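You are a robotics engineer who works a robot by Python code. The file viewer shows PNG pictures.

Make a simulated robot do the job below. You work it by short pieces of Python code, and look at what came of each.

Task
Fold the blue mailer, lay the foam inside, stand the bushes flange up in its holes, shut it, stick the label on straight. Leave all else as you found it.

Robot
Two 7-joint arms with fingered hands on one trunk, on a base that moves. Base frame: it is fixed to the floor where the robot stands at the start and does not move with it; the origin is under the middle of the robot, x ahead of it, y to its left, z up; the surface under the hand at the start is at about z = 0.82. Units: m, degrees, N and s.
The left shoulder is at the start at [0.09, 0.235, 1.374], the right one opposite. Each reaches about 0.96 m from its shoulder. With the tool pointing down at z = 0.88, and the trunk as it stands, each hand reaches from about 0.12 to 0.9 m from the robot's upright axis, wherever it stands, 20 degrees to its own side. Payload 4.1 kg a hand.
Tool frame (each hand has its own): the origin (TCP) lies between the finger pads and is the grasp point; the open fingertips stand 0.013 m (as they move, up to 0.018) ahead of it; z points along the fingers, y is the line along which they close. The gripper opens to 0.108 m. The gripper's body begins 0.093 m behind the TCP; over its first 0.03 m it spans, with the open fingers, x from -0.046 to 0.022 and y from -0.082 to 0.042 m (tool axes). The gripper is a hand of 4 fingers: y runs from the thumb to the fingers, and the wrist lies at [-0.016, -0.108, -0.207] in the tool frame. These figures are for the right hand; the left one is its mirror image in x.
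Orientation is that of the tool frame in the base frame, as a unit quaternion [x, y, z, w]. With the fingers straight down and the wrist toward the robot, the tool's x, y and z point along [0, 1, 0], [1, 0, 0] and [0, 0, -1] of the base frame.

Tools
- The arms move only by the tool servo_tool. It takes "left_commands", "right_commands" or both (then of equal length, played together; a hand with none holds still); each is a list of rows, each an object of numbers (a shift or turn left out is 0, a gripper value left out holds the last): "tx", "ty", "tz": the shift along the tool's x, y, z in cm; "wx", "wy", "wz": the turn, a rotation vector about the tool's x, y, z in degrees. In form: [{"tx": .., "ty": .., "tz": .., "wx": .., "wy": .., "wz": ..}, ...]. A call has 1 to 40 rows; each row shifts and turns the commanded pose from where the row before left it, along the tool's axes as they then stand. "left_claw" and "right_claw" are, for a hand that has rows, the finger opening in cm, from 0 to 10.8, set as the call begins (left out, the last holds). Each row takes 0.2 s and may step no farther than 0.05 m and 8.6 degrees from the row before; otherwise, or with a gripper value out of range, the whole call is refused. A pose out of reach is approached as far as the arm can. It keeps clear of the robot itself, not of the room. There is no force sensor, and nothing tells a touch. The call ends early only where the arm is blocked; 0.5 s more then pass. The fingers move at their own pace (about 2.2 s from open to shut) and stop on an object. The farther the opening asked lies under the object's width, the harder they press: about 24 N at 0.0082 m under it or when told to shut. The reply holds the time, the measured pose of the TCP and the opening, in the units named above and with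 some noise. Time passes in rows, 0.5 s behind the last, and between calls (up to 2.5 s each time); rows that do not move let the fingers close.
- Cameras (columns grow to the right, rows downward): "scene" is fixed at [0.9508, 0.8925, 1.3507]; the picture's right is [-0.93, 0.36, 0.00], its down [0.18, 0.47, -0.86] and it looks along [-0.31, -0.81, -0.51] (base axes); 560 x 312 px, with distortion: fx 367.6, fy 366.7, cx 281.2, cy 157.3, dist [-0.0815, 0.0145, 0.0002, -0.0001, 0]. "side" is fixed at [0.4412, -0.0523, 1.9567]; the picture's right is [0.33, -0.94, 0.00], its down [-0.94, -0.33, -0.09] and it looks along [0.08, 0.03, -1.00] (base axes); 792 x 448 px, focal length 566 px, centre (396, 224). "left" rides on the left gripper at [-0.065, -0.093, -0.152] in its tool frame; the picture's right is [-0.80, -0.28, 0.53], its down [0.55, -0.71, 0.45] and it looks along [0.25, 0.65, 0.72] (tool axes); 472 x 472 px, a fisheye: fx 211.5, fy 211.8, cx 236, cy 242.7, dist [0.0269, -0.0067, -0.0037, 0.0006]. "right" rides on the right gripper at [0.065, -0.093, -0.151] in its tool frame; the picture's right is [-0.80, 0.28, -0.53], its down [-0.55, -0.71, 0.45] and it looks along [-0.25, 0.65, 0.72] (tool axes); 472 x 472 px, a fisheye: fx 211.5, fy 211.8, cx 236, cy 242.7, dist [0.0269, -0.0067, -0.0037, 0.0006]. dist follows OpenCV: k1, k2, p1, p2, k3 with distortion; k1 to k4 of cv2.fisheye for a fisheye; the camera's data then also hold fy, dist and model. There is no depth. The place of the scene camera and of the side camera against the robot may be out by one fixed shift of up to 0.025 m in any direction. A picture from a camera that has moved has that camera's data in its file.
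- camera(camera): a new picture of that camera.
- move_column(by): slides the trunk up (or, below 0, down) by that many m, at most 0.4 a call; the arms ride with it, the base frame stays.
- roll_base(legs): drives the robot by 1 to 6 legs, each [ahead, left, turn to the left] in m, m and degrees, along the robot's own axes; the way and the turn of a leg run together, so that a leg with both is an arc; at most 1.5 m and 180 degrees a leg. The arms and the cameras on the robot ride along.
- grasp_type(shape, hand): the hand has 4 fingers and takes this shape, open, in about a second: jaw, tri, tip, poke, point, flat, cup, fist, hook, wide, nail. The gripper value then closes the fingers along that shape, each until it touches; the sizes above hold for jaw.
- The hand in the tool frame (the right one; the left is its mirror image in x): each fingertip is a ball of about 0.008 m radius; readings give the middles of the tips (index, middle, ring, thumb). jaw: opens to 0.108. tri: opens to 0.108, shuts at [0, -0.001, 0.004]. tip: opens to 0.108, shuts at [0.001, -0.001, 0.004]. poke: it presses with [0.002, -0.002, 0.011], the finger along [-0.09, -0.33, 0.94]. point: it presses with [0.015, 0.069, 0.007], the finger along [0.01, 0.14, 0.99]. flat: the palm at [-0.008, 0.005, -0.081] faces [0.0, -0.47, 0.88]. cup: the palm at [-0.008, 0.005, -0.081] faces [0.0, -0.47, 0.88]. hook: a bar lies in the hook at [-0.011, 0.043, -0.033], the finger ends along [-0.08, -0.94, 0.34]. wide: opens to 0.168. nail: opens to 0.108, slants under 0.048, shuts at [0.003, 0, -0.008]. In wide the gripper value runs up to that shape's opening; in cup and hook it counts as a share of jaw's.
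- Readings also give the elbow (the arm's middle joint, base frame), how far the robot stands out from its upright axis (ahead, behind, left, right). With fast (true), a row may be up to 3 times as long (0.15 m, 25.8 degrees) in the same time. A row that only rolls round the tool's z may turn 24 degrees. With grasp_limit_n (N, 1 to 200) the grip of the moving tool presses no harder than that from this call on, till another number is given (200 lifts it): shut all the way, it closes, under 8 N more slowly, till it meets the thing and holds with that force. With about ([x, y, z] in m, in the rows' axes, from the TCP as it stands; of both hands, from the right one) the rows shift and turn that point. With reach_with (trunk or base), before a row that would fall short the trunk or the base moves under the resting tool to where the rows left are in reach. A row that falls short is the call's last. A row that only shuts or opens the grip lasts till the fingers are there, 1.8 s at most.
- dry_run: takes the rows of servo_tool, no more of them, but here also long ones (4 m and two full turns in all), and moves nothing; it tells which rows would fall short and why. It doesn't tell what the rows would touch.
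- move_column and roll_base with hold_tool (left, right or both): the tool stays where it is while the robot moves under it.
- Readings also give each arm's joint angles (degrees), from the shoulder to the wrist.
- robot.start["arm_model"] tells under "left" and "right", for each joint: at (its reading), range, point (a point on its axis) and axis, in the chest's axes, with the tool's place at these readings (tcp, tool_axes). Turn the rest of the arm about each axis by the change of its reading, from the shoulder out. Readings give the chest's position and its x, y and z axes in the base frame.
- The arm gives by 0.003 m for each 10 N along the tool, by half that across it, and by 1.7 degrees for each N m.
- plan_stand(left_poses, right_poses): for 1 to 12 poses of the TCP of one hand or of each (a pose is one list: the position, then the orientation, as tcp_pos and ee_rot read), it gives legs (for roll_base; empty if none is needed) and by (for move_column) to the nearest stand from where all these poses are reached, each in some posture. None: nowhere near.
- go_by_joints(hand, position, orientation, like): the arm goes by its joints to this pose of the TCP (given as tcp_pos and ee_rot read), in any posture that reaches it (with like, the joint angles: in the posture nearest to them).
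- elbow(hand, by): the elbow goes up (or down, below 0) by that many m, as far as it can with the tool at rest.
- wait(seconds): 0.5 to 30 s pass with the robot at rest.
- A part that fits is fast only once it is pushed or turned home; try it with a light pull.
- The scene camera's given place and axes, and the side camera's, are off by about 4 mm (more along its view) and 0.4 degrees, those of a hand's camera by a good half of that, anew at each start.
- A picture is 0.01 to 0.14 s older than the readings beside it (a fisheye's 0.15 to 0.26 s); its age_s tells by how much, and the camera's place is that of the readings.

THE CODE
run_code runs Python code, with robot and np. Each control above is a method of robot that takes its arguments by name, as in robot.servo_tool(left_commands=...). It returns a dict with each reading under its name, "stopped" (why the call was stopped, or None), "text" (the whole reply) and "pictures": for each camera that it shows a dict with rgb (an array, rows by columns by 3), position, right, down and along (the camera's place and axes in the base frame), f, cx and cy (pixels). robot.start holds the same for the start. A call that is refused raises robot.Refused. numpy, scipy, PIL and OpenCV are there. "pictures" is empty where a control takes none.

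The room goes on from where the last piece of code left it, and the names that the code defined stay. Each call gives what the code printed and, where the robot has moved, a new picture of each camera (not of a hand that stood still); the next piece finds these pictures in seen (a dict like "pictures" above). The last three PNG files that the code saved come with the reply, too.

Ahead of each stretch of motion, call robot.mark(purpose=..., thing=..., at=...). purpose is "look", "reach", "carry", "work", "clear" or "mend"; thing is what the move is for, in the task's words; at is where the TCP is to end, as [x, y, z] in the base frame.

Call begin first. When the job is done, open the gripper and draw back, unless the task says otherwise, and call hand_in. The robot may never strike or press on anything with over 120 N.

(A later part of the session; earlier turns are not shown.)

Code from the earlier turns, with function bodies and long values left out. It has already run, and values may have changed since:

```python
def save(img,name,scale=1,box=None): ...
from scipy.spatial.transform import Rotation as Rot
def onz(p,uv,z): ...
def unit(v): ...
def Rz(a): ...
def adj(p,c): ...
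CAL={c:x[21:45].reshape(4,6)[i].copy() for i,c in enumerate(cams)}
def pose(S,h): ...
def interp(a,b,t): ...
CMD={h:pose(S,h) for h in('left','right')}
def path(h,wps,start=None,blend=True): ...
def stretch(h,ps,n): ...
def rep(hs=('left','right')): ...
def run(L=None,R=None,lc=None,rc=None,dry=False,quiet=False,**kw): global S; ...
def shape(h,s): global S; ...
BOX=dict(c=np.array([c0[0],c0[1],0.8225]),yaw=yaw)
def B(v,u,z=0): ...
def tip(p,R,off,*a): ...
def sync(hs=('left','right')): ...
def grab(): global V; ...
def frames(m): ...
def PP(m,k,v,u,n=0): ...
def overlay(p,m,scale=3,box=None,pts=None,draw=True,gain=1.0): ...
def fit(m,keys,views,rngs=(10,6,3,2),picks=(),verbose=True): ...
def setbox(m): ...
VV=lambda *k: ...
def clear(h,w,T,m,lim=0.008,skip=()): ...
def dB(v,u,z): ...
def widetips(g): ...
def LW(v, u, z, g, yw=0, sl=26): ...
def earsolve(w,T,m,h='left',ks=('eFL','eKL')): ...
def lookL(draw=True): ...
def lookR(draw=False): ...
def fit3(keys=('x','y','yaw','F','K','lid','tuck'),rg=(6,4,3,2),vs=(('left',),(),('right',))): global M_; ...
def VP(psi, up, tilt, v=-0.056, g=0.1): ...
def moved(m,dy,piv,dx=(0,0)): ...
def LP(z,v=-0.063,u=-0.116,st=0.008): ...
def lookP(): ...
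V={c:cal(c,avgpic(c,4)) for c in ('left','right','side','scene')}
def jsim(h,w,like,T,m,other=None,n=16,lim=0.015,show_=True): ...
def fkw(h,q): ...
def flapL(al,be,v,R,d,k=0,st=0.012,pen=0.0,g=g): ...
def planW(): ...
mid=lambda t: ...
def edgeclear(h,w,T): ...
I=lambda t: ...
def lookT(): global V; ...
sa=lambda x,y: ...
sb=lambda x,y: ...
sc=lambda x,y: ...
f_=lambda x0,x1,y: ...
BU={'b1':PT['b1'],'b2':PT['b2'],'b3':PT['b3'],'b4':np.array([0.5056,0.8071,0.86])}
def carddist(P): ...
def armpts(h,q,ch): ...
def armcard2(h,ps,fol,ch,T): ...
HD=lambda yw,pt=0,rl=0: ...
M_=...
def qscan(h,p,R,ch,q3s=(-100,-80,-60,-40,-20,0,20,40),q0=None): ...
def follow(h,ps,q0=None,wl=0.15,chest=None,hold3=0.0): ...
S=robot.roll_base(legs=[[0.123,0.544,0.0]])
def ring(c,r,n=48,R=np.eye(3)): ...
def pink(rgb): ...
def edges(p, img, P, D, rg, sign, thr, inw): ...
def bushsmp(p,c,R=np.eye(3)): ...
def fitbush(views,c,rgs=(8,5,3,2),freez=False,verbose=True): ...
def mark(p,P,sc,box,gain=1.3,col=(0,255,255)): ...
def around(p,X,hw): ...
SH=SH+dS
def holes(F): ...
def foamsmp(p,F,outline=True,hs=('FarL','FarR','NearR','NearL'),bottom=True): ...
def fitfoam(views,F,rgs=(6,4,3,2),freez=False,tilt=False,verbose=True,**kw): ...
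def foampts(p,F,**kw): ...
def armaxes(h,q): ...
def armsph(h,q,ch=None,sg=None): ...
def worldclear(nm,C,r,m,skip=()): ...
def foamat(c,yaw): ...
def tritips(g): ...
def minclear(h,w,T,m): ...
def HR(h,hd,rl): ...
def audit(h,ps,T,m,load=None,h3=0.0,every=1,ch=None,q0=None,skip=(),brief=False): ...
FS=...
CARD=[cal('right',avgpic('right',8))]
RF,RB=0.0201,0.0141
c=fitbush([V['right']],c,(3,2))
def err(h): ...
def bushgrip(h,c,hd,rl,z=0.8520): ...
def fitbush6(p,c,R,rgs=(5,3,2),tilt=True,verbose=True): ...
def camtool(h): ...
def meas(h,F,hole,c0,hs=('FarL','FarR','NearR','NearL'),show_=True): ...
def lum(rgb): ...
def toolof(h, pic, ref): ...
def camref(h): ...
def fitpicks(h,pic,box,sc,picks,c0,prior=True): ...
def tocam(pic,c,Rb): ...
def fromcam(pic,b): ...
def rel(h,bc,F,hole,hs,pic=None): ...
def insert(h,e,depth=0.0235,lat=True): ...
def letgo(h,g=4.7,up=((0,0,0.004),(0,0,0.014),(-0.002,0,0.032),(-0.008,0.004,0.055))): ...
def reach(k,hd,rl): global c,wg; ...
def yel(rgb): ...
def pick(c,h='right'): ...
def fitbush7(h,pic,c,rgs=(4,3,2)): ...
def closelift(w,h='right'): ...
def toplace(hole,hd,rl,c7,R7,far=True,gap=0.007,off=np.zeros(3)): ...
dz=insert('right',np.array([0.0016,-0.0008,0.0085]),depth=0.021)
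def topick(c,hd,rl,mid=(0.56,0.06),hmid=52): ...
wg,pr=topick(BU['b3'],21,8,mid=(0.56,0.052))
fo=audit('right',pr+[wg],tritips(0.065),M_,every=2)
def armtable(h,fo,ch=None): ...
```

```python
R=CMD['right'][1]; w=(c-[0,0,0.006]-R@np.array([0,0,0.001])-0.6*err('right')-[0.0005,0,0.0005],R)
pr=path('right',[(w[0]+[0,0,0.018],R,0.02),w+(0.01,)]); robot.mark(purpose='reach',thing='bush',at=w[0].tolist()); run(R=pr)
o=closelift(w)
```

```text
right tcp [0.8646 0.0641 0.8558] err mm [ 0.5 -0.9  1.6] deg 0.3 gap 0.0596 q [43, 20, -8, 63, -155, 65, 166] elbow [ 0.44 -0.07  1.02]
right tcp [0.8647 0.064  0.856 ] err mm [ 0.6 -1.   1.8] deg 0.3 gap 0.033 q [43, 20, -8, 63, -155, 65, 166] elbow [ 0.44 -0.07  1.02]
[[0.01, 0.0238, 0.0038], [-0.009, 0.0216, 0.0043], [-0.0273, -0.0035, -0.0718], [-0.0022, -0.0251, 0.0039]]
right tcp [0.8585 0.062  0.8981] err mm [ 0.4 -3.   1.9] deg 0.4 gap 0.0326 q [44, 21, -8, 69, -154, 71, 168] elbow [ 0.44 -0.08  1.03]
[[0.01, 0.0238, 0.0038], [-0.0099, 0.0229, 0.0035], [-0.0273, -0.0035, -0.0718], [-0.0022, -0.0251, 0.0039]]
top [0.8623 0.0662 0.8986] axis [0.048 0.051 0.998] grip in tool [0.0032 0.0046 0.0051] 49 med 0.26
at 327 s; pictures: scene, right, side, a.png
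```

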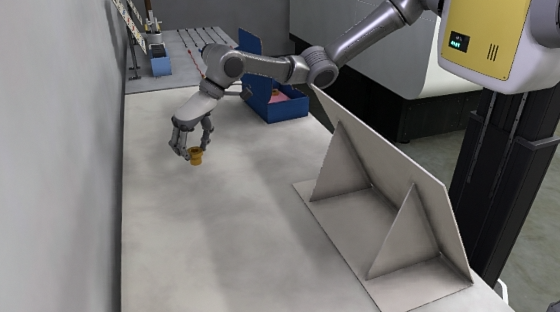

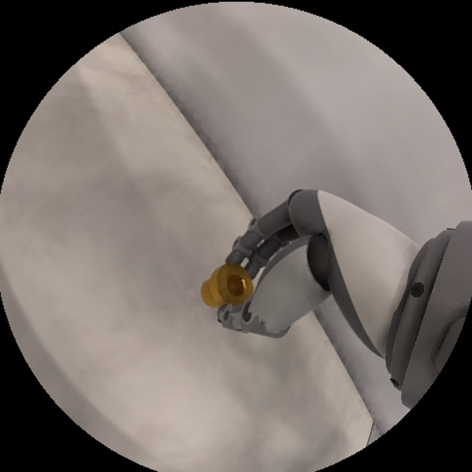

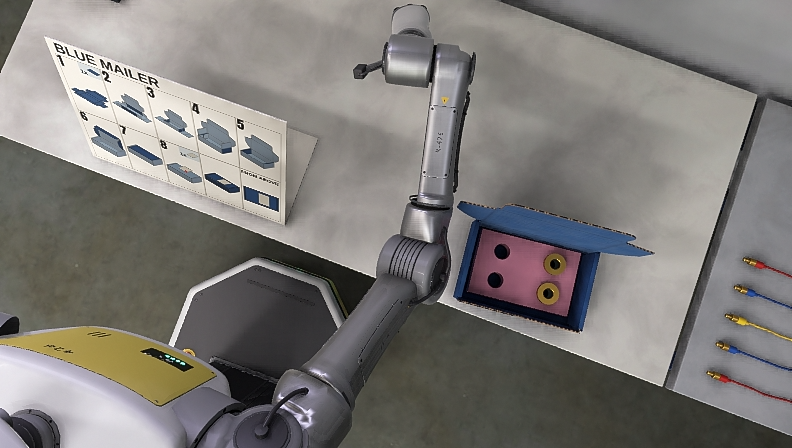

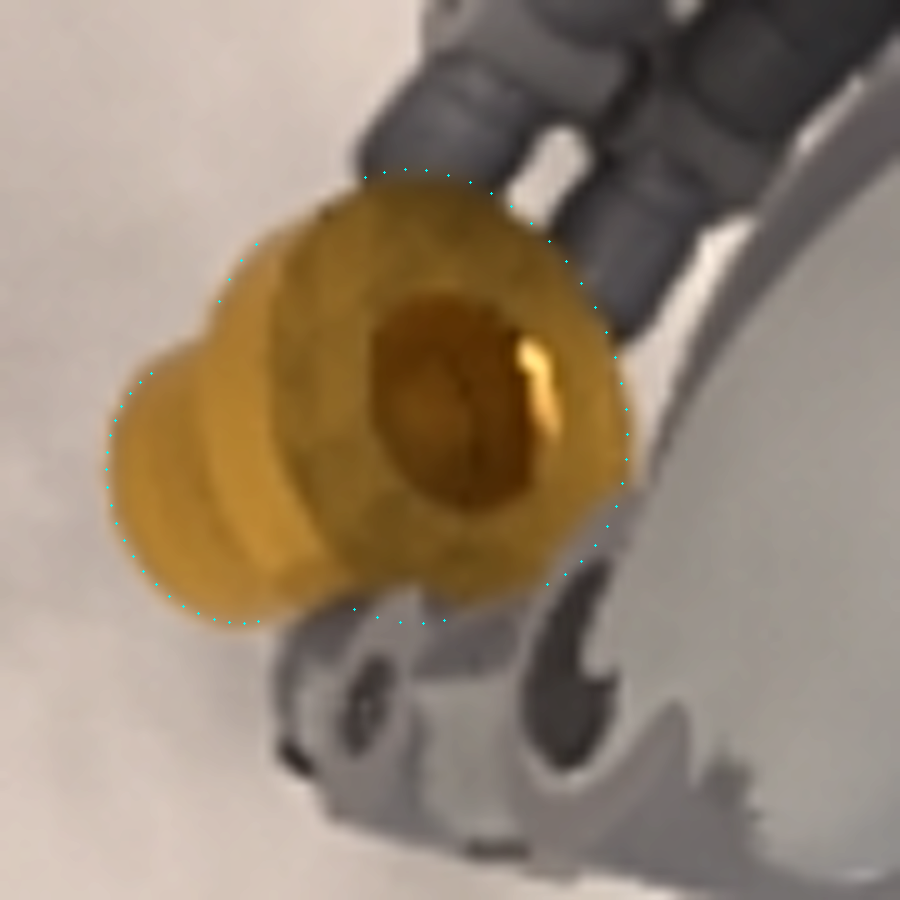

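```python
pk={(0,RF):[(267,370),(280,280),(322,215),(370,182),(430,176),(505,203),(560,250),(605,330),(628,410),(630,480),(285,470),(330,550)],(-0.039,RB):[(152,370),(115,420),(108,470),(118,530),(160,592),(210,624),(255,628)],(-0.0115,RF):[(205,335),(232,272),(275,230),(198,400),(220,490),(265,560)]}
pic=V['right']; c7,R7=fitpicks('right',pic,(190,245,280,335),10,pk,o[0]); bc=tocam(pic,c7,R7)
p,R=pose(S,'right'); ax=R.T@R7[:,2]; bot=R.T@(c7-R7[:,2]*0.039-p); Rp=HR('right',36,8); Rp=Rot.from_rotvec(np.cross(Rp@ax,[0,0,1])*0.7).as_matrix()@Rp
wh=tip(holes(FS)['NearL']+[-0.004,0.003,0.006],Rp,bot)
W2=[(np.array([0.81,0.075,0.925]),HR('right',25,8),0.04),(np.array([0.72,0.078,0.94]),HR('right',35,8),0.048),(np.array([0.56,0.05,0.952]),HR('right',50,8),0.048),(np.array([0.48,-0.07,0.958]),HR('right',54,8),0.048),(np.array([0.48,-0.19,0.955]),HR('right',42,8),0.048),(wh[0]+[-0.003,0.006,0.045],Rp,0.035),wh+(0.016,)]
pr=path('right',W2); fo=audit('right',pr,tritips(0.036),M_,bot[None],brief=True); print(minclear('right',(wh[0]-[0,0,0.028],Rp),tritips(0.046),M_),armtable('right',fo)); d=run(R=pr,dry=True)
if 'every row' in d['text']:
    robot.mark(purpose='carry',thing='bush',at=wh[0].tolist()); run(R=pr)
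    pic=camtool('right'); F0=dict(FS); F0['c']=FS['c']+[-0.004,0.003,0.001]; save(overlay(pic,M_,4,(110,170,330,400),gain=1.6,draw=False),'b.png')
    e,F2=rel('right',bc,F0,'NearL',('FarL','NearL'),pic); F2b=fitfoam([pic],F2,(3,2),freez=True,bottom=False,hs=('FarL','NearL'))
```

```text
top [0.8583 0.0663 0.9014] axis [-0.022  0.041  0.999] bottom [0.8591 0.0647 0.8624] grip in tool [0.0041 0.0013 0.0022] rms 0.46
17 rows; end [-16, 46, 28, 104, -105, 76, 129] q5 -153 q6 76 94 q7 129 168 step 10 err 0.0 [(23, 'dL:fa', 0), (21, 'F:thbT', 16), (28, 'tL:load', 12)]
(np.float64(0.012357567775598691), 'F:thbT') 77
every row is in reach
right fingertips at the last pose, as now bent (base frame): [[0.498, -0.225, 0.891], [0.509, -0.241, 0.893], [0.492, -0.264, 0.97], [0.465, -0.264, 0.893]]
right tcp [ 0.4841 -0.2476  0.8961] err mm [-0.8 -0.9  0.5] deg 0.1 gap 0.0333 q [-16, 46, 28, 104, -106, 77, 129] elbow [ 0.08 -0.27  1.01]
[ 0.5115 -0.2945  0.8618] yaw 2.50 up [0. 0. 1.] 16 med 0.13 mean -0.08
bottom-hole mm [ 4.3 -1.8  0.6] axis [-0.01   0.008  1.   ]
[ 0.514  -0.2921  0.8612] yaw 5.01 up [0. 0. 1.] 51 med 0.24 mean -0.01
at 331 s; pictures: scene, right, side, b.png, a.png
```

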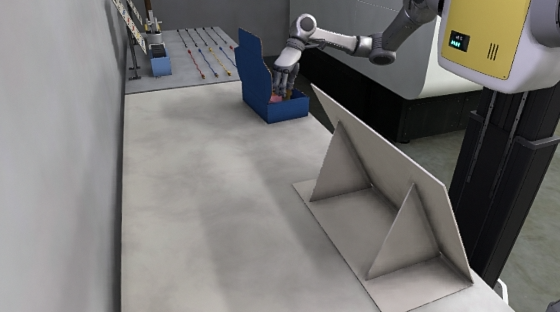

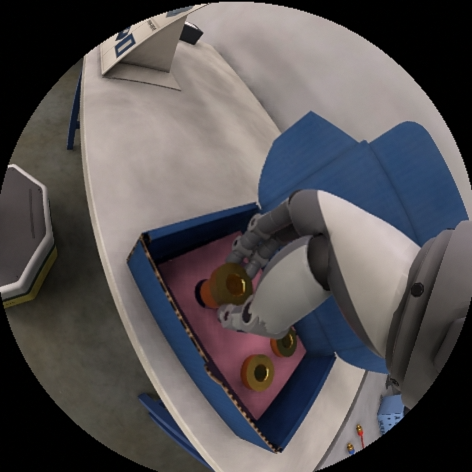

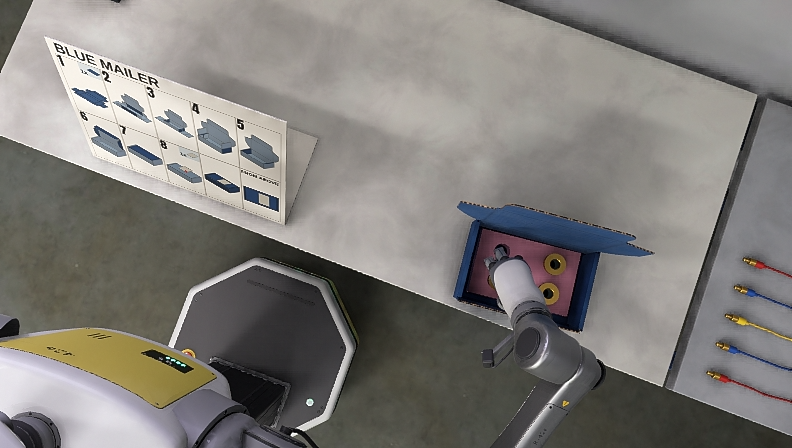

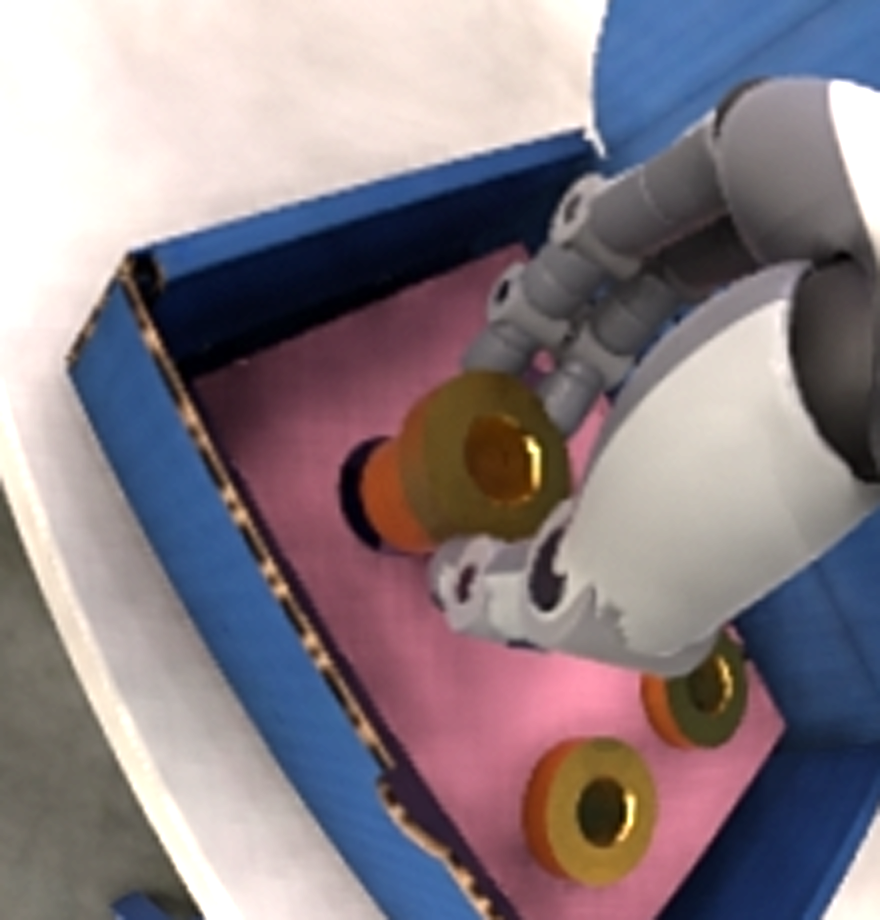

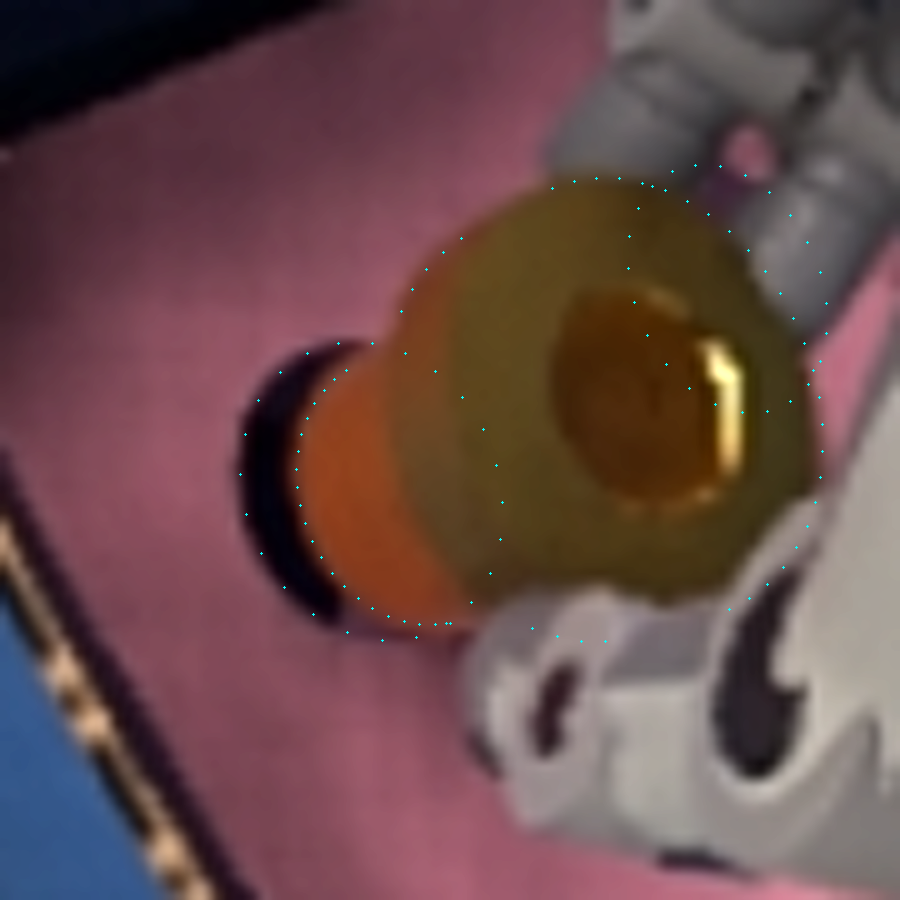

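```python
for z in(0.853,0.856,0.859):
    Fz=dict(F0); Fz['c']=F0['c'].copy(); Fz['c'][2]=z; Fz=fitfoam([pic],Fz,(6,4,3,2),outline=False,hs=('NearL',),verbose=False); c_,Rb=fromcam(pic,bc); print(z,np.round((c_-Rb[:,2]*0.039-holes(Fz)['NearL'])*1e3,1))
save(overlay(pic,M_,9,(225,315,325,415),gain=1.7,draw=False),'a.png')
q4=lambda x,y:((x+.5)/4-.5+110,(y+.5)/4-.5+170)
for z in(0.853,0.856,0.859,0.862):
    Fz=dict(F0); Fz['c']=F0['c'].copy(); Fz['c'][2]=z; Fz=fitfoam([pic],Fz,(6,4,3,2),outline=False,hs=('NearL',),verbose=False); h0=holes(Fz)['NearL']
    a=onz(pic,q4(604,812),z+0.0115); b=onz(pic,q4(708,686),z+0.0115); k1=onz(pic,q4(783,728),z); k2=onz(pic,q4(522,241),z)
    print(z,'NearL-NearR %.4f (0.104)  NearL-FarR %.4f (0.1189) far edge %.4f (0.199)'%(np.linalg.norm((a-h0)[:2]),np.linalg.norm((b-h0)[:2]),np.linalg.norm(k1-k2)))
```

```text
0.853 [-0.9 -2.1  9.4]
0.856 [ 0.9 -2.   6.4]
0.859 [ 2.7 -1.9  3.4]
0.853 NearL-NearR 0.1057 (0.104)  NearL-FarR 0.1209 (0.1189) far edge 0.2033 (0.199)
0.856 NearL-NearR 0.1037 (0.104)  NearL-FarR 0.1185 (0.1189) far edge 0.2001 (0.199)
0.859 NearL-NearR 0.1016 (0.104)  NearL-FarR 0.1161 (0.1189) far edge 0.1969 (0.199)
0.862 NearL-NearR 0.0995 (0.104)  NearL-FarR 0.1136 (0.1189) far edge 0.1936 (0.199)
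at 331 s; pictures: a.png
```

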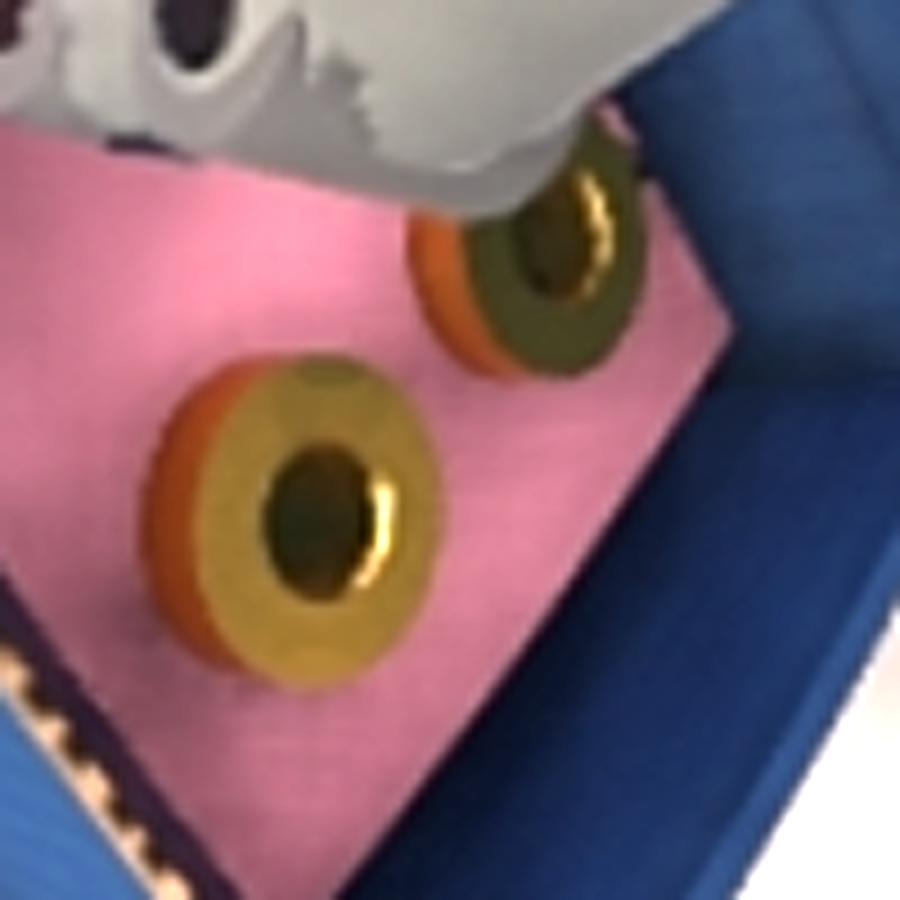

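```python
dz=insert('right',np.array([0.0009,-0.0023,0.0064]),depth=0.0215)
if dz<0.005: letgo('right',4.6,up=((0,0,0.004),(0,0,0.014),(0,0,0.032),(-0.002,0.0,0.058),(-0.012,0.005,0.088),(-0.02,0.015,0.11)))
grab(); save(overlay(V['right'],M_,4,(110,170,330,400),gain=1.6,draw=False),'a.png')
```

```text
right tcp [ 0.4844 -0.2435  0.8676] err mm [ 0.4  0.9 -0.1] deg 0.1 gap 0.0333 q [-16, 43, 27, 103, -108, 75, 126] elbow [ 0.07 -0.25  1.  ]
short by mm -0.6
right tcp [ 0.4629 -0.2282  0.979 ] err mm [-1.1  1.2  1.3] deg 0.2 gap 0.0463 q [-17, 51, 35, 114, -101, 83, 139] elbow [ 0.07 -0.29  1.04]
at 337 s; pictures: scene, right, side, a.png
```

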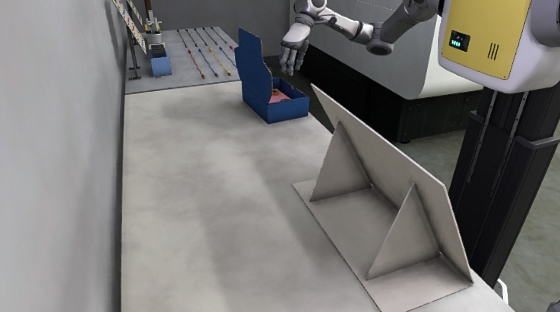

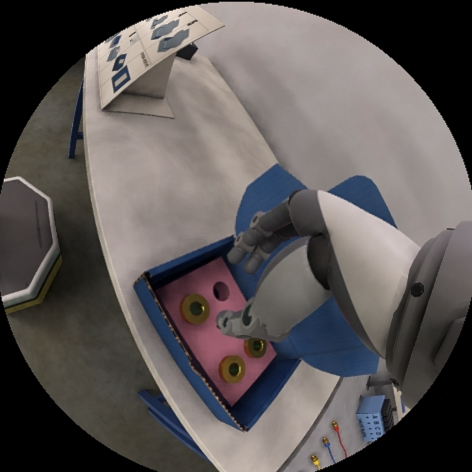

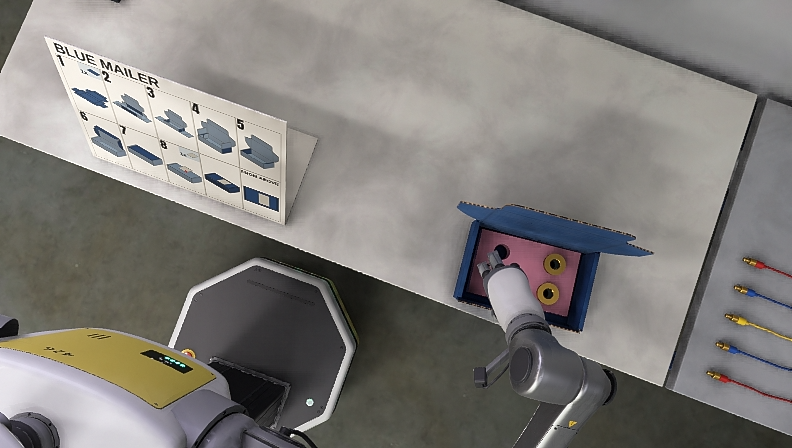

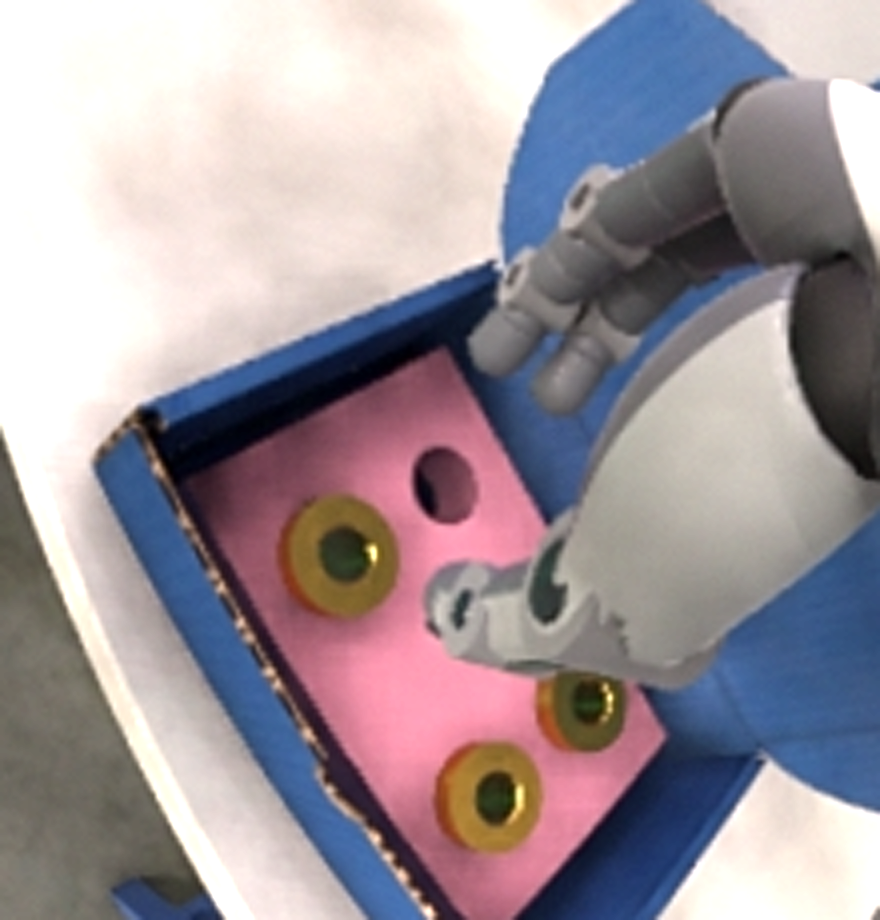

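```python
grab(); M_=fit(M_,['x','y','yaw','F','K','lid','tuck','dL','dR'],VV('side','scene'),(4,3,2)); M_['y']-=0.0012; setbox(M_)
ch2=np.array([-0.028,-0.32,S['chest position'][2]])
def frameYZ(y,z):
    y=unit(np.array(y,float)); z=np.array(z,float); z=unit(z-y*(z@y)); return np.c_[np.cross(y,z),y,z]
def tuckpose(m,th,rho,lag=0,r=0.040,u=0.0,sd=-1,lid=None):
    m=dict(m); m['tuck']=th
    if lid is not None: m['lid']=lid
    m2=dict(m); m2['tuck']=th-lag; Rt=frames(m2)['tuck'][0]
    R=frameYZ(-Rt[:,2],-Rt[:,0]*np.cos(np.radians(rho))-sd*Rt[:,1]*np.sin(np.radians(rho)))
    return tip(PP(m,'tuck',0.296+r,u,0),R,np.array([0,0,0.0035])),m
q0R=S['right_joint angles']; D2=(ch2-np.array(S['chest position']))*[1,1,0]; aR=(CMD['right'][0]+D2,CMD['right'][1]); T0=tritips(0.002)
for rho,u,lg in((0,0,(-25,20)),(25,-0.03,(-20,20)),(45,-0.06,(-15,15)),(60,-0.075,(-10,10))):
    Wt=[tuckpose(M_,th,rho,lg[0]+(lg[1]-lg[0])*th/105,u=u) for th in(1,20,40,60,80,105)]
    w0=Wt[0][0]; pre=path('right',[(w0[0]-w0[1][:,2]*0.06,w0[1],0.045),w0+(0.02,)],start=aR); ps=path('right',[w+(0.015,7) for w,m in Wt],start=pre[-1])
    fo=follow('right',pre+ps,q0=q0R,chest=ch2); n=len(pre); print(rho,len(pre),len(ps),'err',max(o[2] for o in fo),'step',max(o[1] for o in fo),[fo[i][0] for i in(n-1,n+len(ps)//2,-1)],armtable('right',fo,ch2))
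    print('     ',[clear('right',w,T0,m,0.008,skip=('tuck',)) for w,m in Wt[::2]+Wt[-1:]],[worldclear(*armsph('right',fo[i][0],ch2),mm) for i,mm in((n-1,Wt[0][1]),(-1,Wt[-1][1]))])
```

```text
{'x': 0.514, 'y': -0.2939, 'yaw': 4.8, 'F': 89.7, 'K': 85.3, 'lid': 3.0, 'tuck': 2.1, 'dL': 2.3, 'dR': 4.1} n [268, 305] med 0.5
0 16 9 err 82.9 step 24 [[28, -8, 4, 115, -161, 79, 169], [-4, -20, -11, 117, -161, 20, 142], [3, -2, -29, 96, -136, -31, 127]] 30
      [[], [], [], []] ['oR:fa0 132', 'F:wr 16']
25 15 10 err 29.0 step 18 [[30, -20, 20, 115, -161, 87, 169], [3, -10, -4, 117, -141, 33, 152], [14, 24, -37, 99, -128, -29, 155]] 45
      [[], [], [], []] ['oR:fa0 136', 'oR:wr 27']
45 15 11 err 19.1 step 16 [[36, -20, 35, 107, -151, 95, 169], [9, -9, 8, 107, -110, 48, 138], [7, -11, 2, 87, -59, 55, 67]] 1
      [[], [], [], []] ['oR:fa0 123', 'oR:wr -3']
60 14 13 err 25.7 step 17 [[41, -20, 48, 98, -143, 100, 169], [14, -11, 16, 97, -95, 62, 133], [16, -6, 8, 75, -57, 74, 73]] -10
      [[], [], [], []] ['oR:fa0 113', 'oR:wr 48']
at 337 s; pictures: none, as the robot has not moved
```

```python
def qs(h,w,ch,q3s=(-70,-40,-10,20),q0=None):
    return ' ; '.join('%d|%d,%d,%d'%(q[2],q[4],q[5],q[6]) for q,e in qscan(h,w[0],w[1],ch,q3s,q0))
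for dz in(0,0.15):
    ch=ch2+[0,0,dz]; print('trunk',dz)
    for rho in(60,75,90):
        for th,lg in((1,-30),(55,0),(105,30)):
            w,m=tuckpose(M_,th,rho,lg,u=-0.085,r=0.036); print(' rho',rho,'th',th,qs('right',w,ch),clear('right',w,T0,m,0.008,skip=('tuck',)))
def sideR(sd,yw=0,rl=27,inw=0.47,dn=35):
    a=np.radians(rl); y=np.array([np.cos(a)*np.sqrt(1-inw**2),-sd*inw,np.sin(a)*np.sqrt(1-inw**2)]); z=np.array([0,-sd*np.cos(np.radians(dn)),-np.sin(np.radians(dn))])
    return Rz(BOX['yaw']+sd*yw)@frameYZ(y,z)
for dz in(0,0.15):
    ch=ch2+[0,0,dz]; print('trunk',dz)
    for yw,p in((35,(0.115,0.165,0.15)),(15,(0.09,0.14,0.15)),(0,(0.06,0.105,0.16)),(0,(0.0,0.105,0.12))):
        for h,sd in(('right',-1),('left',1)):
            R=sideR(sd,yw); print(' ',h,yw,p,qs(h,(B(p[0],sd*p[1],p[2]),R),ch))
```

```text
trunk 0
 rho 60 th 1 -70|-102,-11,228 ; -40|-75,9,181 ; -10|-100,38,184 ; 20|-118,70,171 []
 rho 60 th 55 -70|-111,-33,213 ; -40|109,7,-22 ; -10|-70,34,130 ; 20|-98,65,134 []
 rho 60 th 105 -70|64,44,4 ; -40|13,30,43 ; -10|-47,46,88 ; 20|-79,70,101 []
 rho 75 th 1 -70|94,20,34 ; -40|-21,15,129 ; -10|-74,40,164 ; 20|-101,69,165 []
 rho 75 th 55 -70|62,37,35 ; -40|3,27,82 ; -10|-53,46,122 ; 20|-84,71,132 []
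 rho 75 th 105 -70|41,54,35 ; -40|1,49,65 ; -10|-41,62,92 ; 20|-72,81,103 []
 rho 90 th 1 -70|57,33,72 ; -40|-5,29,119 ; -10|-56,48,152 ; 20|-86,71,160 []
 rho 90 th 55 -70|41,52,63 ; -40|-1,48,93 ; -10|-43,61,119 ; 20|-73,80,130 []
 rho 90 th 105 -70|28,70,56 ; -40|-4,69,78 ; -10|-37,78,95 ; 20|-66,93,105 ['dR:rngT -1']
trunk 0.15
 rho 60 th 1 -70|111,18,0 ; -40|-33,13,120 ; -10|-82,38,147 ; 20|-107,63,145 []
 rho 60 th 55 -70|66,36,15 ; -40|2,27,62 ; -10|-54,45,98 ; 20|-85,67,107 []
 rho 60 th 105 -70|41,57,20 ; -40|1,53,45 ; -10|-38,64,66 ; 20|-69,79,76 []
 rho 75 th 1 -70|53,28,58 ; -40|-15,30,109 ; -10|-61,48,134 ; 20|-91,68,139 []
 rho 75 th 55 -70|39,50,49 ; -40|-5,48,78 ; -10|-45,61,99 ; 20|-76,77,107 []
 rho 75 th 105 -70|27,73,43 ; -40|-6,73,60 ; -10|-37,81,72 ; 20|-66,92,78 []
 rho 90 th 1 -70|35,48,84 ; -40|-9,49,110 ; -10|-47,61,128 ; 20|-78,76,134 []
 rho 90 th 55 -70|27,70,70 ; -40|-7,71,87 ; -10|-39,79,99 ; 20|-68,90,105 []
 rho 90 th 105 -70|20,99,62 ; -40|-9,106,67 ['dR:rngT -1']
trunk 0
  right 35 (0.115, 0.165, 0.15) -70|-61,-10,176 ; -40|-109,14,211 ; -10|-112,37,188 ; 20|-126,64,167
  left 35 (0.115, 0.165, 0.15) -70|-48,-22,164 ; -40|-159,20,272 ; -10|-123,31,209 ; 20|-127,59,176
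  right 15 (0.09, 0.14, 0.15) -70|16,7,91 ; -40|-59,28,152 ; -10|-90,52,161 ; 20|-115,78,155
  left 15 (0.09, 0.14, 0.15) -40|-57,15,155 ; -10|-90,42,169 ; 20|-112,72,162
  right 0 (0.06, 0.105, 0.16) -70|-14,26,118 ; -40|-55,42,145 ; -10|-85,65,154 ; 20|-112,90,151
  left 0 (0.06, 0.105, 0.16) -70|8,13,98 ; -40|-52,30,146 ; -10|-83,55,160 ; 20|-109,84,157
  right 0 (0.0, 0.105, 0.12) -70|-11,21,109 ; -40|-57,38,142 ; -10|-86,64,153 ; 20|-112,92,148
  left 0 (0.0, 0.105, 0.12) -70|89,3,16 ; -40|-52,25,142 ; -10|-85,53,157 ; 20|-109,85,153
trunk 0.15
  right 35 (0.115, 0.165, 0.15) -40|-43,8,124 ; -10|-89,30,146 ; 20|-113,52,140
  left 35 (0.115, 0.165, 0.15) -70|-89,-21,200 ; -40|-136,0,231 ; -10|-92,21,155 ; 20|-112,46,146
  right 15 (0.09, 0.14, 0.15) -70|15,18,81 ; -40|-45,32,121 ; -10|-80,50,132 ; 20|-108,69,131
  left 15 (0.09, 0.14, 0.15) -70|87,11,15 ; -40|-36,20,117 ; -10|-78,41,137 ; 20|-105,64,136
  right 0 (0.06, 0.105, 0.16) -70|-10,34,101 ; -40|-50,47,122 ; -10|-82,64,129 ; 20|-110,82,128
  left 0 (0.06, 0.105, 0.16) -70|8,22,85 ; -40|-44,36,121 ; -10|-79,56,134 ; 20|-106,77,133
  right 0 (0.0, 0.105, 0.12) -70|-8,31,93 ; -40|-51,45,118 ; -10|-83,64,126 ; 20|-110,84,124
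  left 0 (0.0, 0.105, 0.12) -70|16,19,71 ; -40|-44,33,115 ; -10|-79,55,129 ; 20|-106,78,128
at 337 s; pictures: none, as the robot has not moved
```

```python
print(S['left_finger_gap'])
robot.mark(purpose='carry',thing='bush',at=[0.40,0.24,1.076])
S=robot.move_column(by=0.13); print(S.get('stopped'),S['chest position'])
S=robot.roll_base(legs=[[-0.05,-0.10,0.0],[-0.05,-0.47,0.0]]); print(S['robot x, y, heading'],S['chest position'],S.get('stopped')); shape('right','tip'); sync(); rep()
grab(); V['left']=camtool('left'); V['right']=camtool('right')
m1=fit(M_,['x','y','yaw'],VV('left'),(8,6,4,3,2)); m2=fit(M_,['x','y','yaw'],VV('right'),(8,6,4,3,2)); print(M_['x'],M_['y'],M_['yaw'])
save(overlay(V['right'],M_,2.3,gain=1.4),'a.png'); save(overlay(V['left'],M_,2.3,gain=1.4),'b.png'); save(overlay(V['left'],M_,10,(198,245,288,335),gain=1.4,draw=False),'c.png')
```

```text
0.0333
None [0.0786, 0.2545, 1.3869]
[-0.0281, -0.3295, -0.7] [-0.0246, -0.3246, 1.3869] None
right tip 0.0997 [[0.0016, 0.0617, 0.0023], [-0.0097, -0.0037, -0.048], [-0.0268, -0.0075, -0.0603], [-0.0059, -0.0597, 0.0022]]
left tcp [0.4057 0.2265 1.0755] err mm [0. 0. 0.] deg 0.0 gap 0.0337 q [5, 101, -43, 87, -28, 53, 75] elbow [0.08 0.29 1.44]
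right tcp [ 0.356  -0.8116  1.1095] err mm [0. 0. 0.] deg 0.0 gap 0.0997 q [-17, 51, 36, 114, -101, 84, 140] elbow [-0.03 -0.87  1.17]
{'x': 0.5119, 'y': -0.3095, 'yaw': 4.2} n [291] med 0.46
{'x': 0.5094, 'y': -0.3068, 'yaw': 3.7} n [281] med 0.27
0.5139627384473957 -0.295104757156257 4.835698394619835
at 344 s; pictures: scene, right, left, side, a.png, b.png, c.png
```

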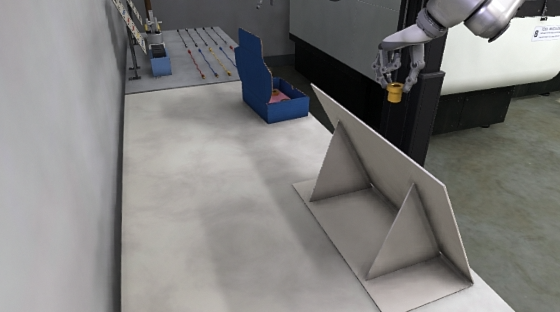

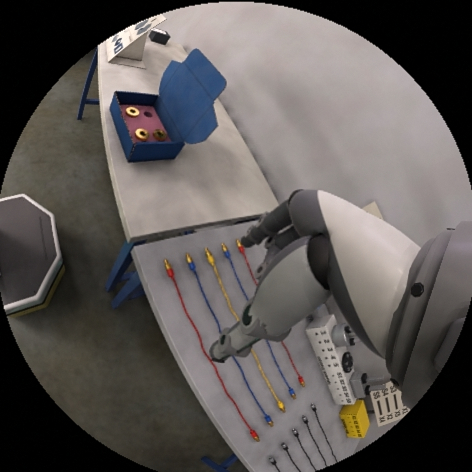

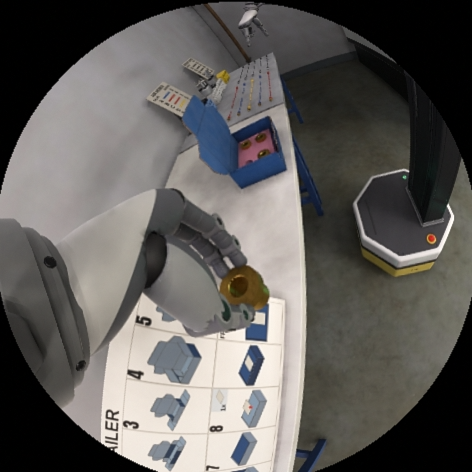

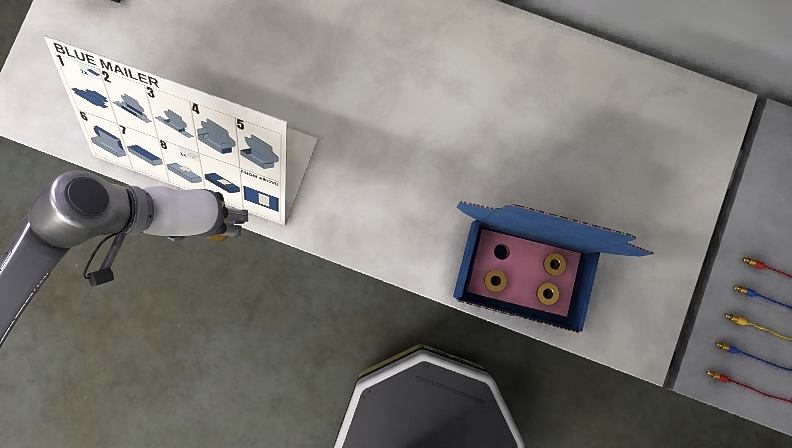

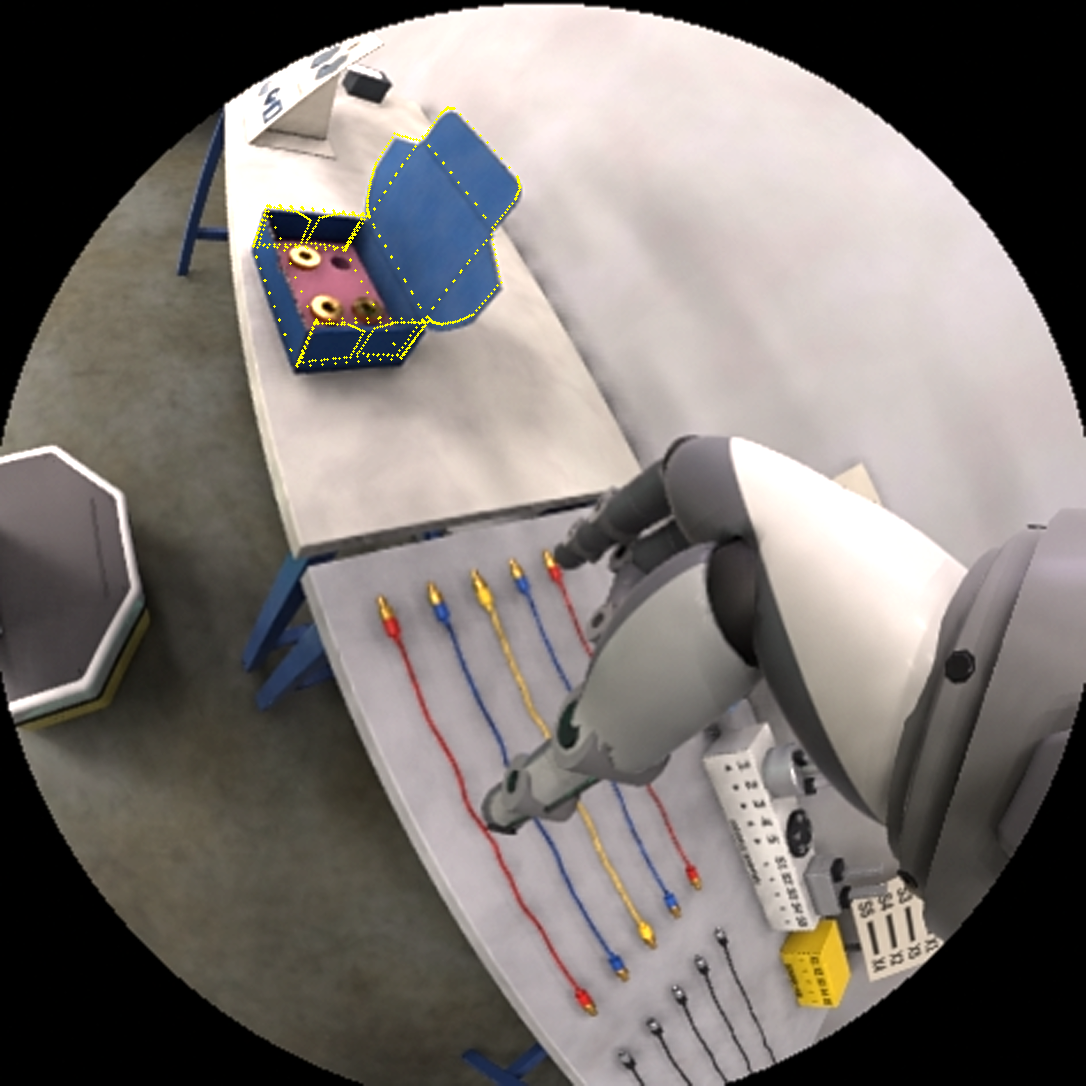

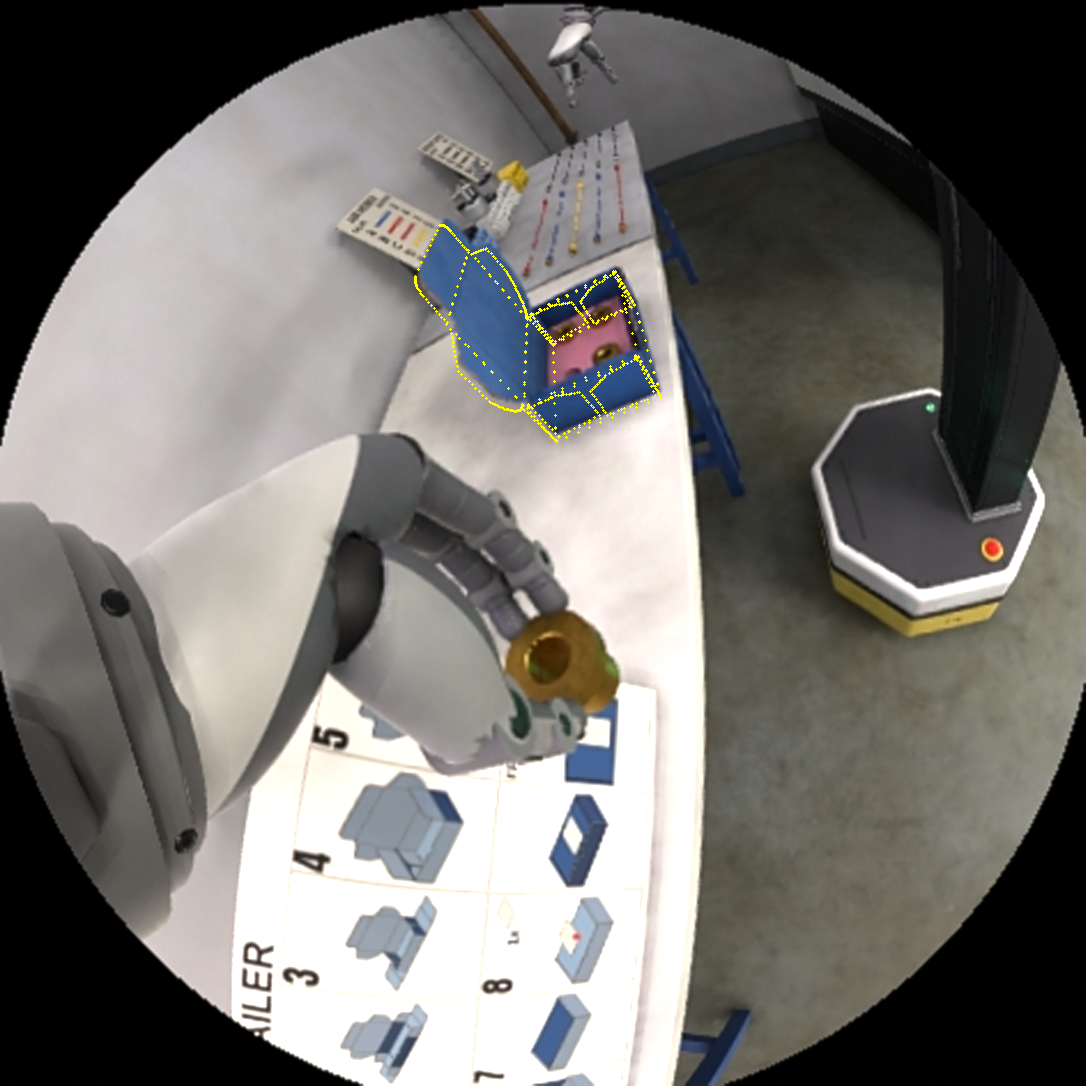

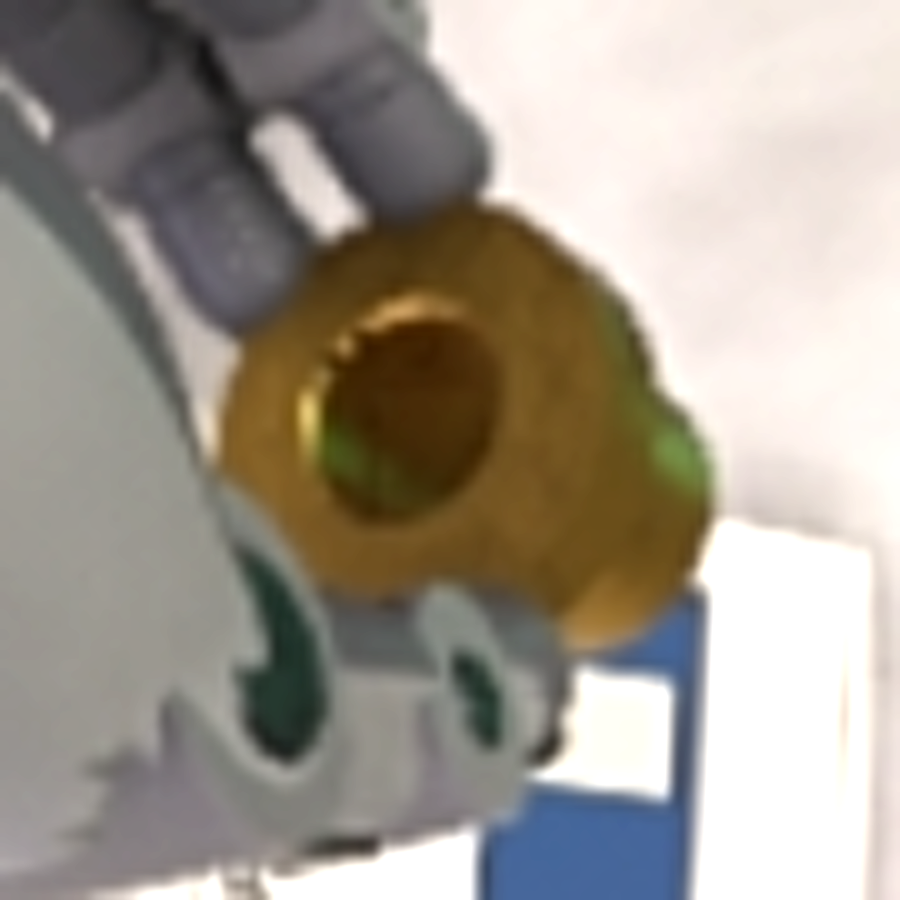

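```python
WQ=np.eye(3); WT=np.zeros(3)
def cal(cam,p):
    q=adj(p,CAL[cam])
    if cam in('side','scene'):
        q['position']=WQ@(q['position']+SH)+WT
        for k in('right','down','along'): q[k]=WQ@np.array(q[k])
    return q
def reframe(dx,dy,dyaw):
    global WQ,WT,FS
    c=np.array([M_['x'],M_['y'],0]); Q=Rz(dyaw); t=c+[dx,dy,0]-Q@c; WQ=Q@WQ; WT=Q@WT+t
    M_.update(x=M_['x']+dx,y=M_['y']+dy,yaw=M_['yaw']+dyaw); setbox(M_); FS=dict(c=Q@FS['c']+t,R=Q@FS['R'],yaw=FS['yaw']+dyaw)
CARD.append(V['left']); reframe(0.5107-M_['x'],-0.3085-M_['y'],-0.7)
pk={(0,RF):[(218,440),(240,340),(300,265),(470,203),(520,220),(230,490)],(0,0.0101):[(298,410),(335,335),(420,293),(480,320),(502,390),(470,475),(385,527),(325,490)],(-0.039,RB):[(690,420),(715,480),(708,540),(680,605),(630,645),(580,652)],(-0.0115,RF):[(580,265),(620,300),(655,370)]}
pic=V['left']; p,R=pose(S,'left'); c7,R7=fitpicks('left',pic,(198,245,288,335),10,pk,p+[0,0,0.003]); bcL=tocam(pic,c7,R7)
ax=R.T@R7[:,2]; bot=R.T@(c7-R7[:,2]*0.039-p); print(ax,bot)
for hd in(-85,-82,-79):
    for rl in(0,2.5,4):
        Rp=HR('left',hd,rl); w=tip(holes(FS)['FarL']+[-0.003,0,-0.021],Rp,bot); print(hd,rl,np.round(Rp@ax,3),minclear('left',w,tritips(0.044),M_))
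```

```text
top [0.4064 0.227  1.0761] axis [-0.023 -0.001  1.   ] bottom [0.4073 0.227  1.0371] grip in tool [ 0.0009 -0.0001  0.0054] rms 0.48
[-0.01861944 -0.01377115 -0.9997318 ] [0.00152787 0.00037219 0.03843753]
-85 0 [-0.02   0.012  1.   ] (np.float64(0.00029607403359597335), 'dL:flange')
-85 2.5 [-0.063  0.008  0.998] (np.float64(0.007263514821191166), 'lid:palm')
-85 4 [-0.089  0.006  0.996] (np.float64(0.01073406745132548), 'lid:palm')
-82 0 [-0.02   0.011  1.   ] (np.float64(0.0004470733584640179), 'lid:palm')
-82 2.5 [-0.064  0.005  0.998] (np.float64(0.0061861209779575065), 'lid:palm')
-82 4 [-0.089  0.001  0.996] (np.float64(0.009649216073004407), 'lid:palm')
-79 0 [-0.021  0.01   1.   ] (np.float64(-0.0005306868778006439), 'lid:palm')
-79 2.5 [-0.064  0.002  0.998] (np.float64(0.005180383719275889), 'lid:palm')
-79 4 [-0.089 -0.003  0.996] (np.float64(0.008626578522062542), 'lid:palm')
at 344 s; pictures: none, as the robot has not moved
```

```python
Rp=HR('left',-84,1); wh=tip(holes(FS)['FarL']+[-0.002,0,0.007],Rp,bot)
WL_=[(np.array([0.43,0.06,1.02]),HR('left',-72,2),0.048),(np.array([0.49,-0.17,0.965]),HR('left',-82,3),0.048),(wh[0]+[-0.012,0.004,0.045],HR('left',-84,3),0.04),wh+(0.016,)]
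pl=path('left',WL_); fo=audit('left',pl,tritips(0.036),M_,bot[None],brief=True)
def tiptips(g):
    y=g/2+0.0078; return np.array([[0.001,y,0.004],[-0.01,0.015,-0.045],[-0.027,0.012,-0.055],[0.001-0.008*(g/0.108)**1.5,-y,0.003]])
TH=lambda th: -20+40*th/105
wt,_=tuckpose(M_,M_['tuck'],65,-20,r=0.038,u=-0.086); wpre=(wt[0]-wt[1][:,2]*0.055,wt[1])
pr=stretch('right',path('right',[(np.array([0.50,-0.58,1.14]),interp(CMD['right'],wpre,0.65)[1],0.04),wpre+(0.03,)]),len(pl)); fr=audit('right',pr,tiptips(0.05),M_,brief=True)
Wt=[tuckpose(M_,th,65,TH(th),r=0.038,u=-0.086) for th in(2,20,40,60,80,105)]; ps=path('right',[w+(0.015,7) for w,m in Wt],start=pr[-1]); f2=follow('right',ps,q0=fr[-1][0]); print([o[0] for o in f2[::3]],f2[-1],armtable('right',f2),worldclear(*armsph('right',f2[-1][0]),Wt[-1][1]))
d=run(L=pl,R=pr,dry=True)
if 'every row' in d['text']:
    robot.mark(purpose='carry',thing='bush',at=wh[0].tolist()); run(L=pl,R=pr,rc=4.0); print(S['right_fingertips'])
    pic=camtool('left'); save(overlay(pic,M_,4,(140,170,360,400),gain=1.6,draw=False),'b.png')
    e,F2=rel('left',bcL,FS,'FarL',('FarL',),pic); V['left']=pic; V['right']=camtool('right'); save(overlay(V['right'],M_,2.3,gain=1.4),'c.png')
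```

```text
14 rows; end [48, 41, -70, 76, -83, 43, 123] q5 -87 q6 40 48 q7 81 131 step 8 err 0.0 [(28, 'tuck:wr', 13), (3, 'lid:palm', 13), (28, 'tL:load', 9)]
14 rows; end [17, -2, 23, 87, -108, 72, 164] q5 -109 q6 72 88 q7 145 169 step 13 err 0.2 [(174, 'dR:wr', 13), (36, 'tuck:idxT', 13)]
[[17, -2, 22, 87, -109, 70, 164], [16, -4, 17, 85, -108, 65, 160], [11, -6, 14, 81, -88, 62, 129], [11, -6, 13, 71, -70, 69, 97], [17, -3, 10, 54, -56, 84, 68]] ([17, -3, 10, 54, -56, 84, 68], 9, 0.0) 8 oR:wr 65
every row is in reach
left fingertips at the last pose, as now bent (base frame): [[0.532, -0.278, 0.895], [0.552, -0.275, 0.895], [0.565, -0.246, 0.971], [0.539, -0.227, 0.896]]
right fingertips at the last pose, as now bent (base frame): [[0.655, -0.435, 1.123], [0.592, -0.491, 1.112], [0.594, -0.508, 1.101], [0.543, -0.447, 1.075]]
left tcp [ 0.5391 -0.2542  0.8987] err mm [ 0.6  0.2 -0.7] deg 0.2 gap 0.0333 q [47, 41, -69, 77, -84, 43, 123] elbow [0.33 0.1  1.21]
right tcp [ 0.5968 -0.4429  1.1032] err mm [-1.6 -1.4  0.3] deg 0.1 gap 0.0407 q [14, 13, 4, 88, -94, 55, 168] elbow [ 0.16 -0.65  1.03]
[[0.0, 0.0274, 0.0039], [-0.0091, -0.0034, -0.0508], [-0.0268, -0.0075, -0.0603], [-0.0021, -0.0281, 0.0031]]
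[ 0.5154 -0.3044  0.8625] yaw 8.68 up [0. 0. 1.] 10 med 0.08 mean 0.03
bottom-hole mm [ 2.8 -5.2 -3.3] axis [-0.036  0.004  0.999]
at 348 s; pictures: scene, right, left, side, b.png, a.png, c.png
```

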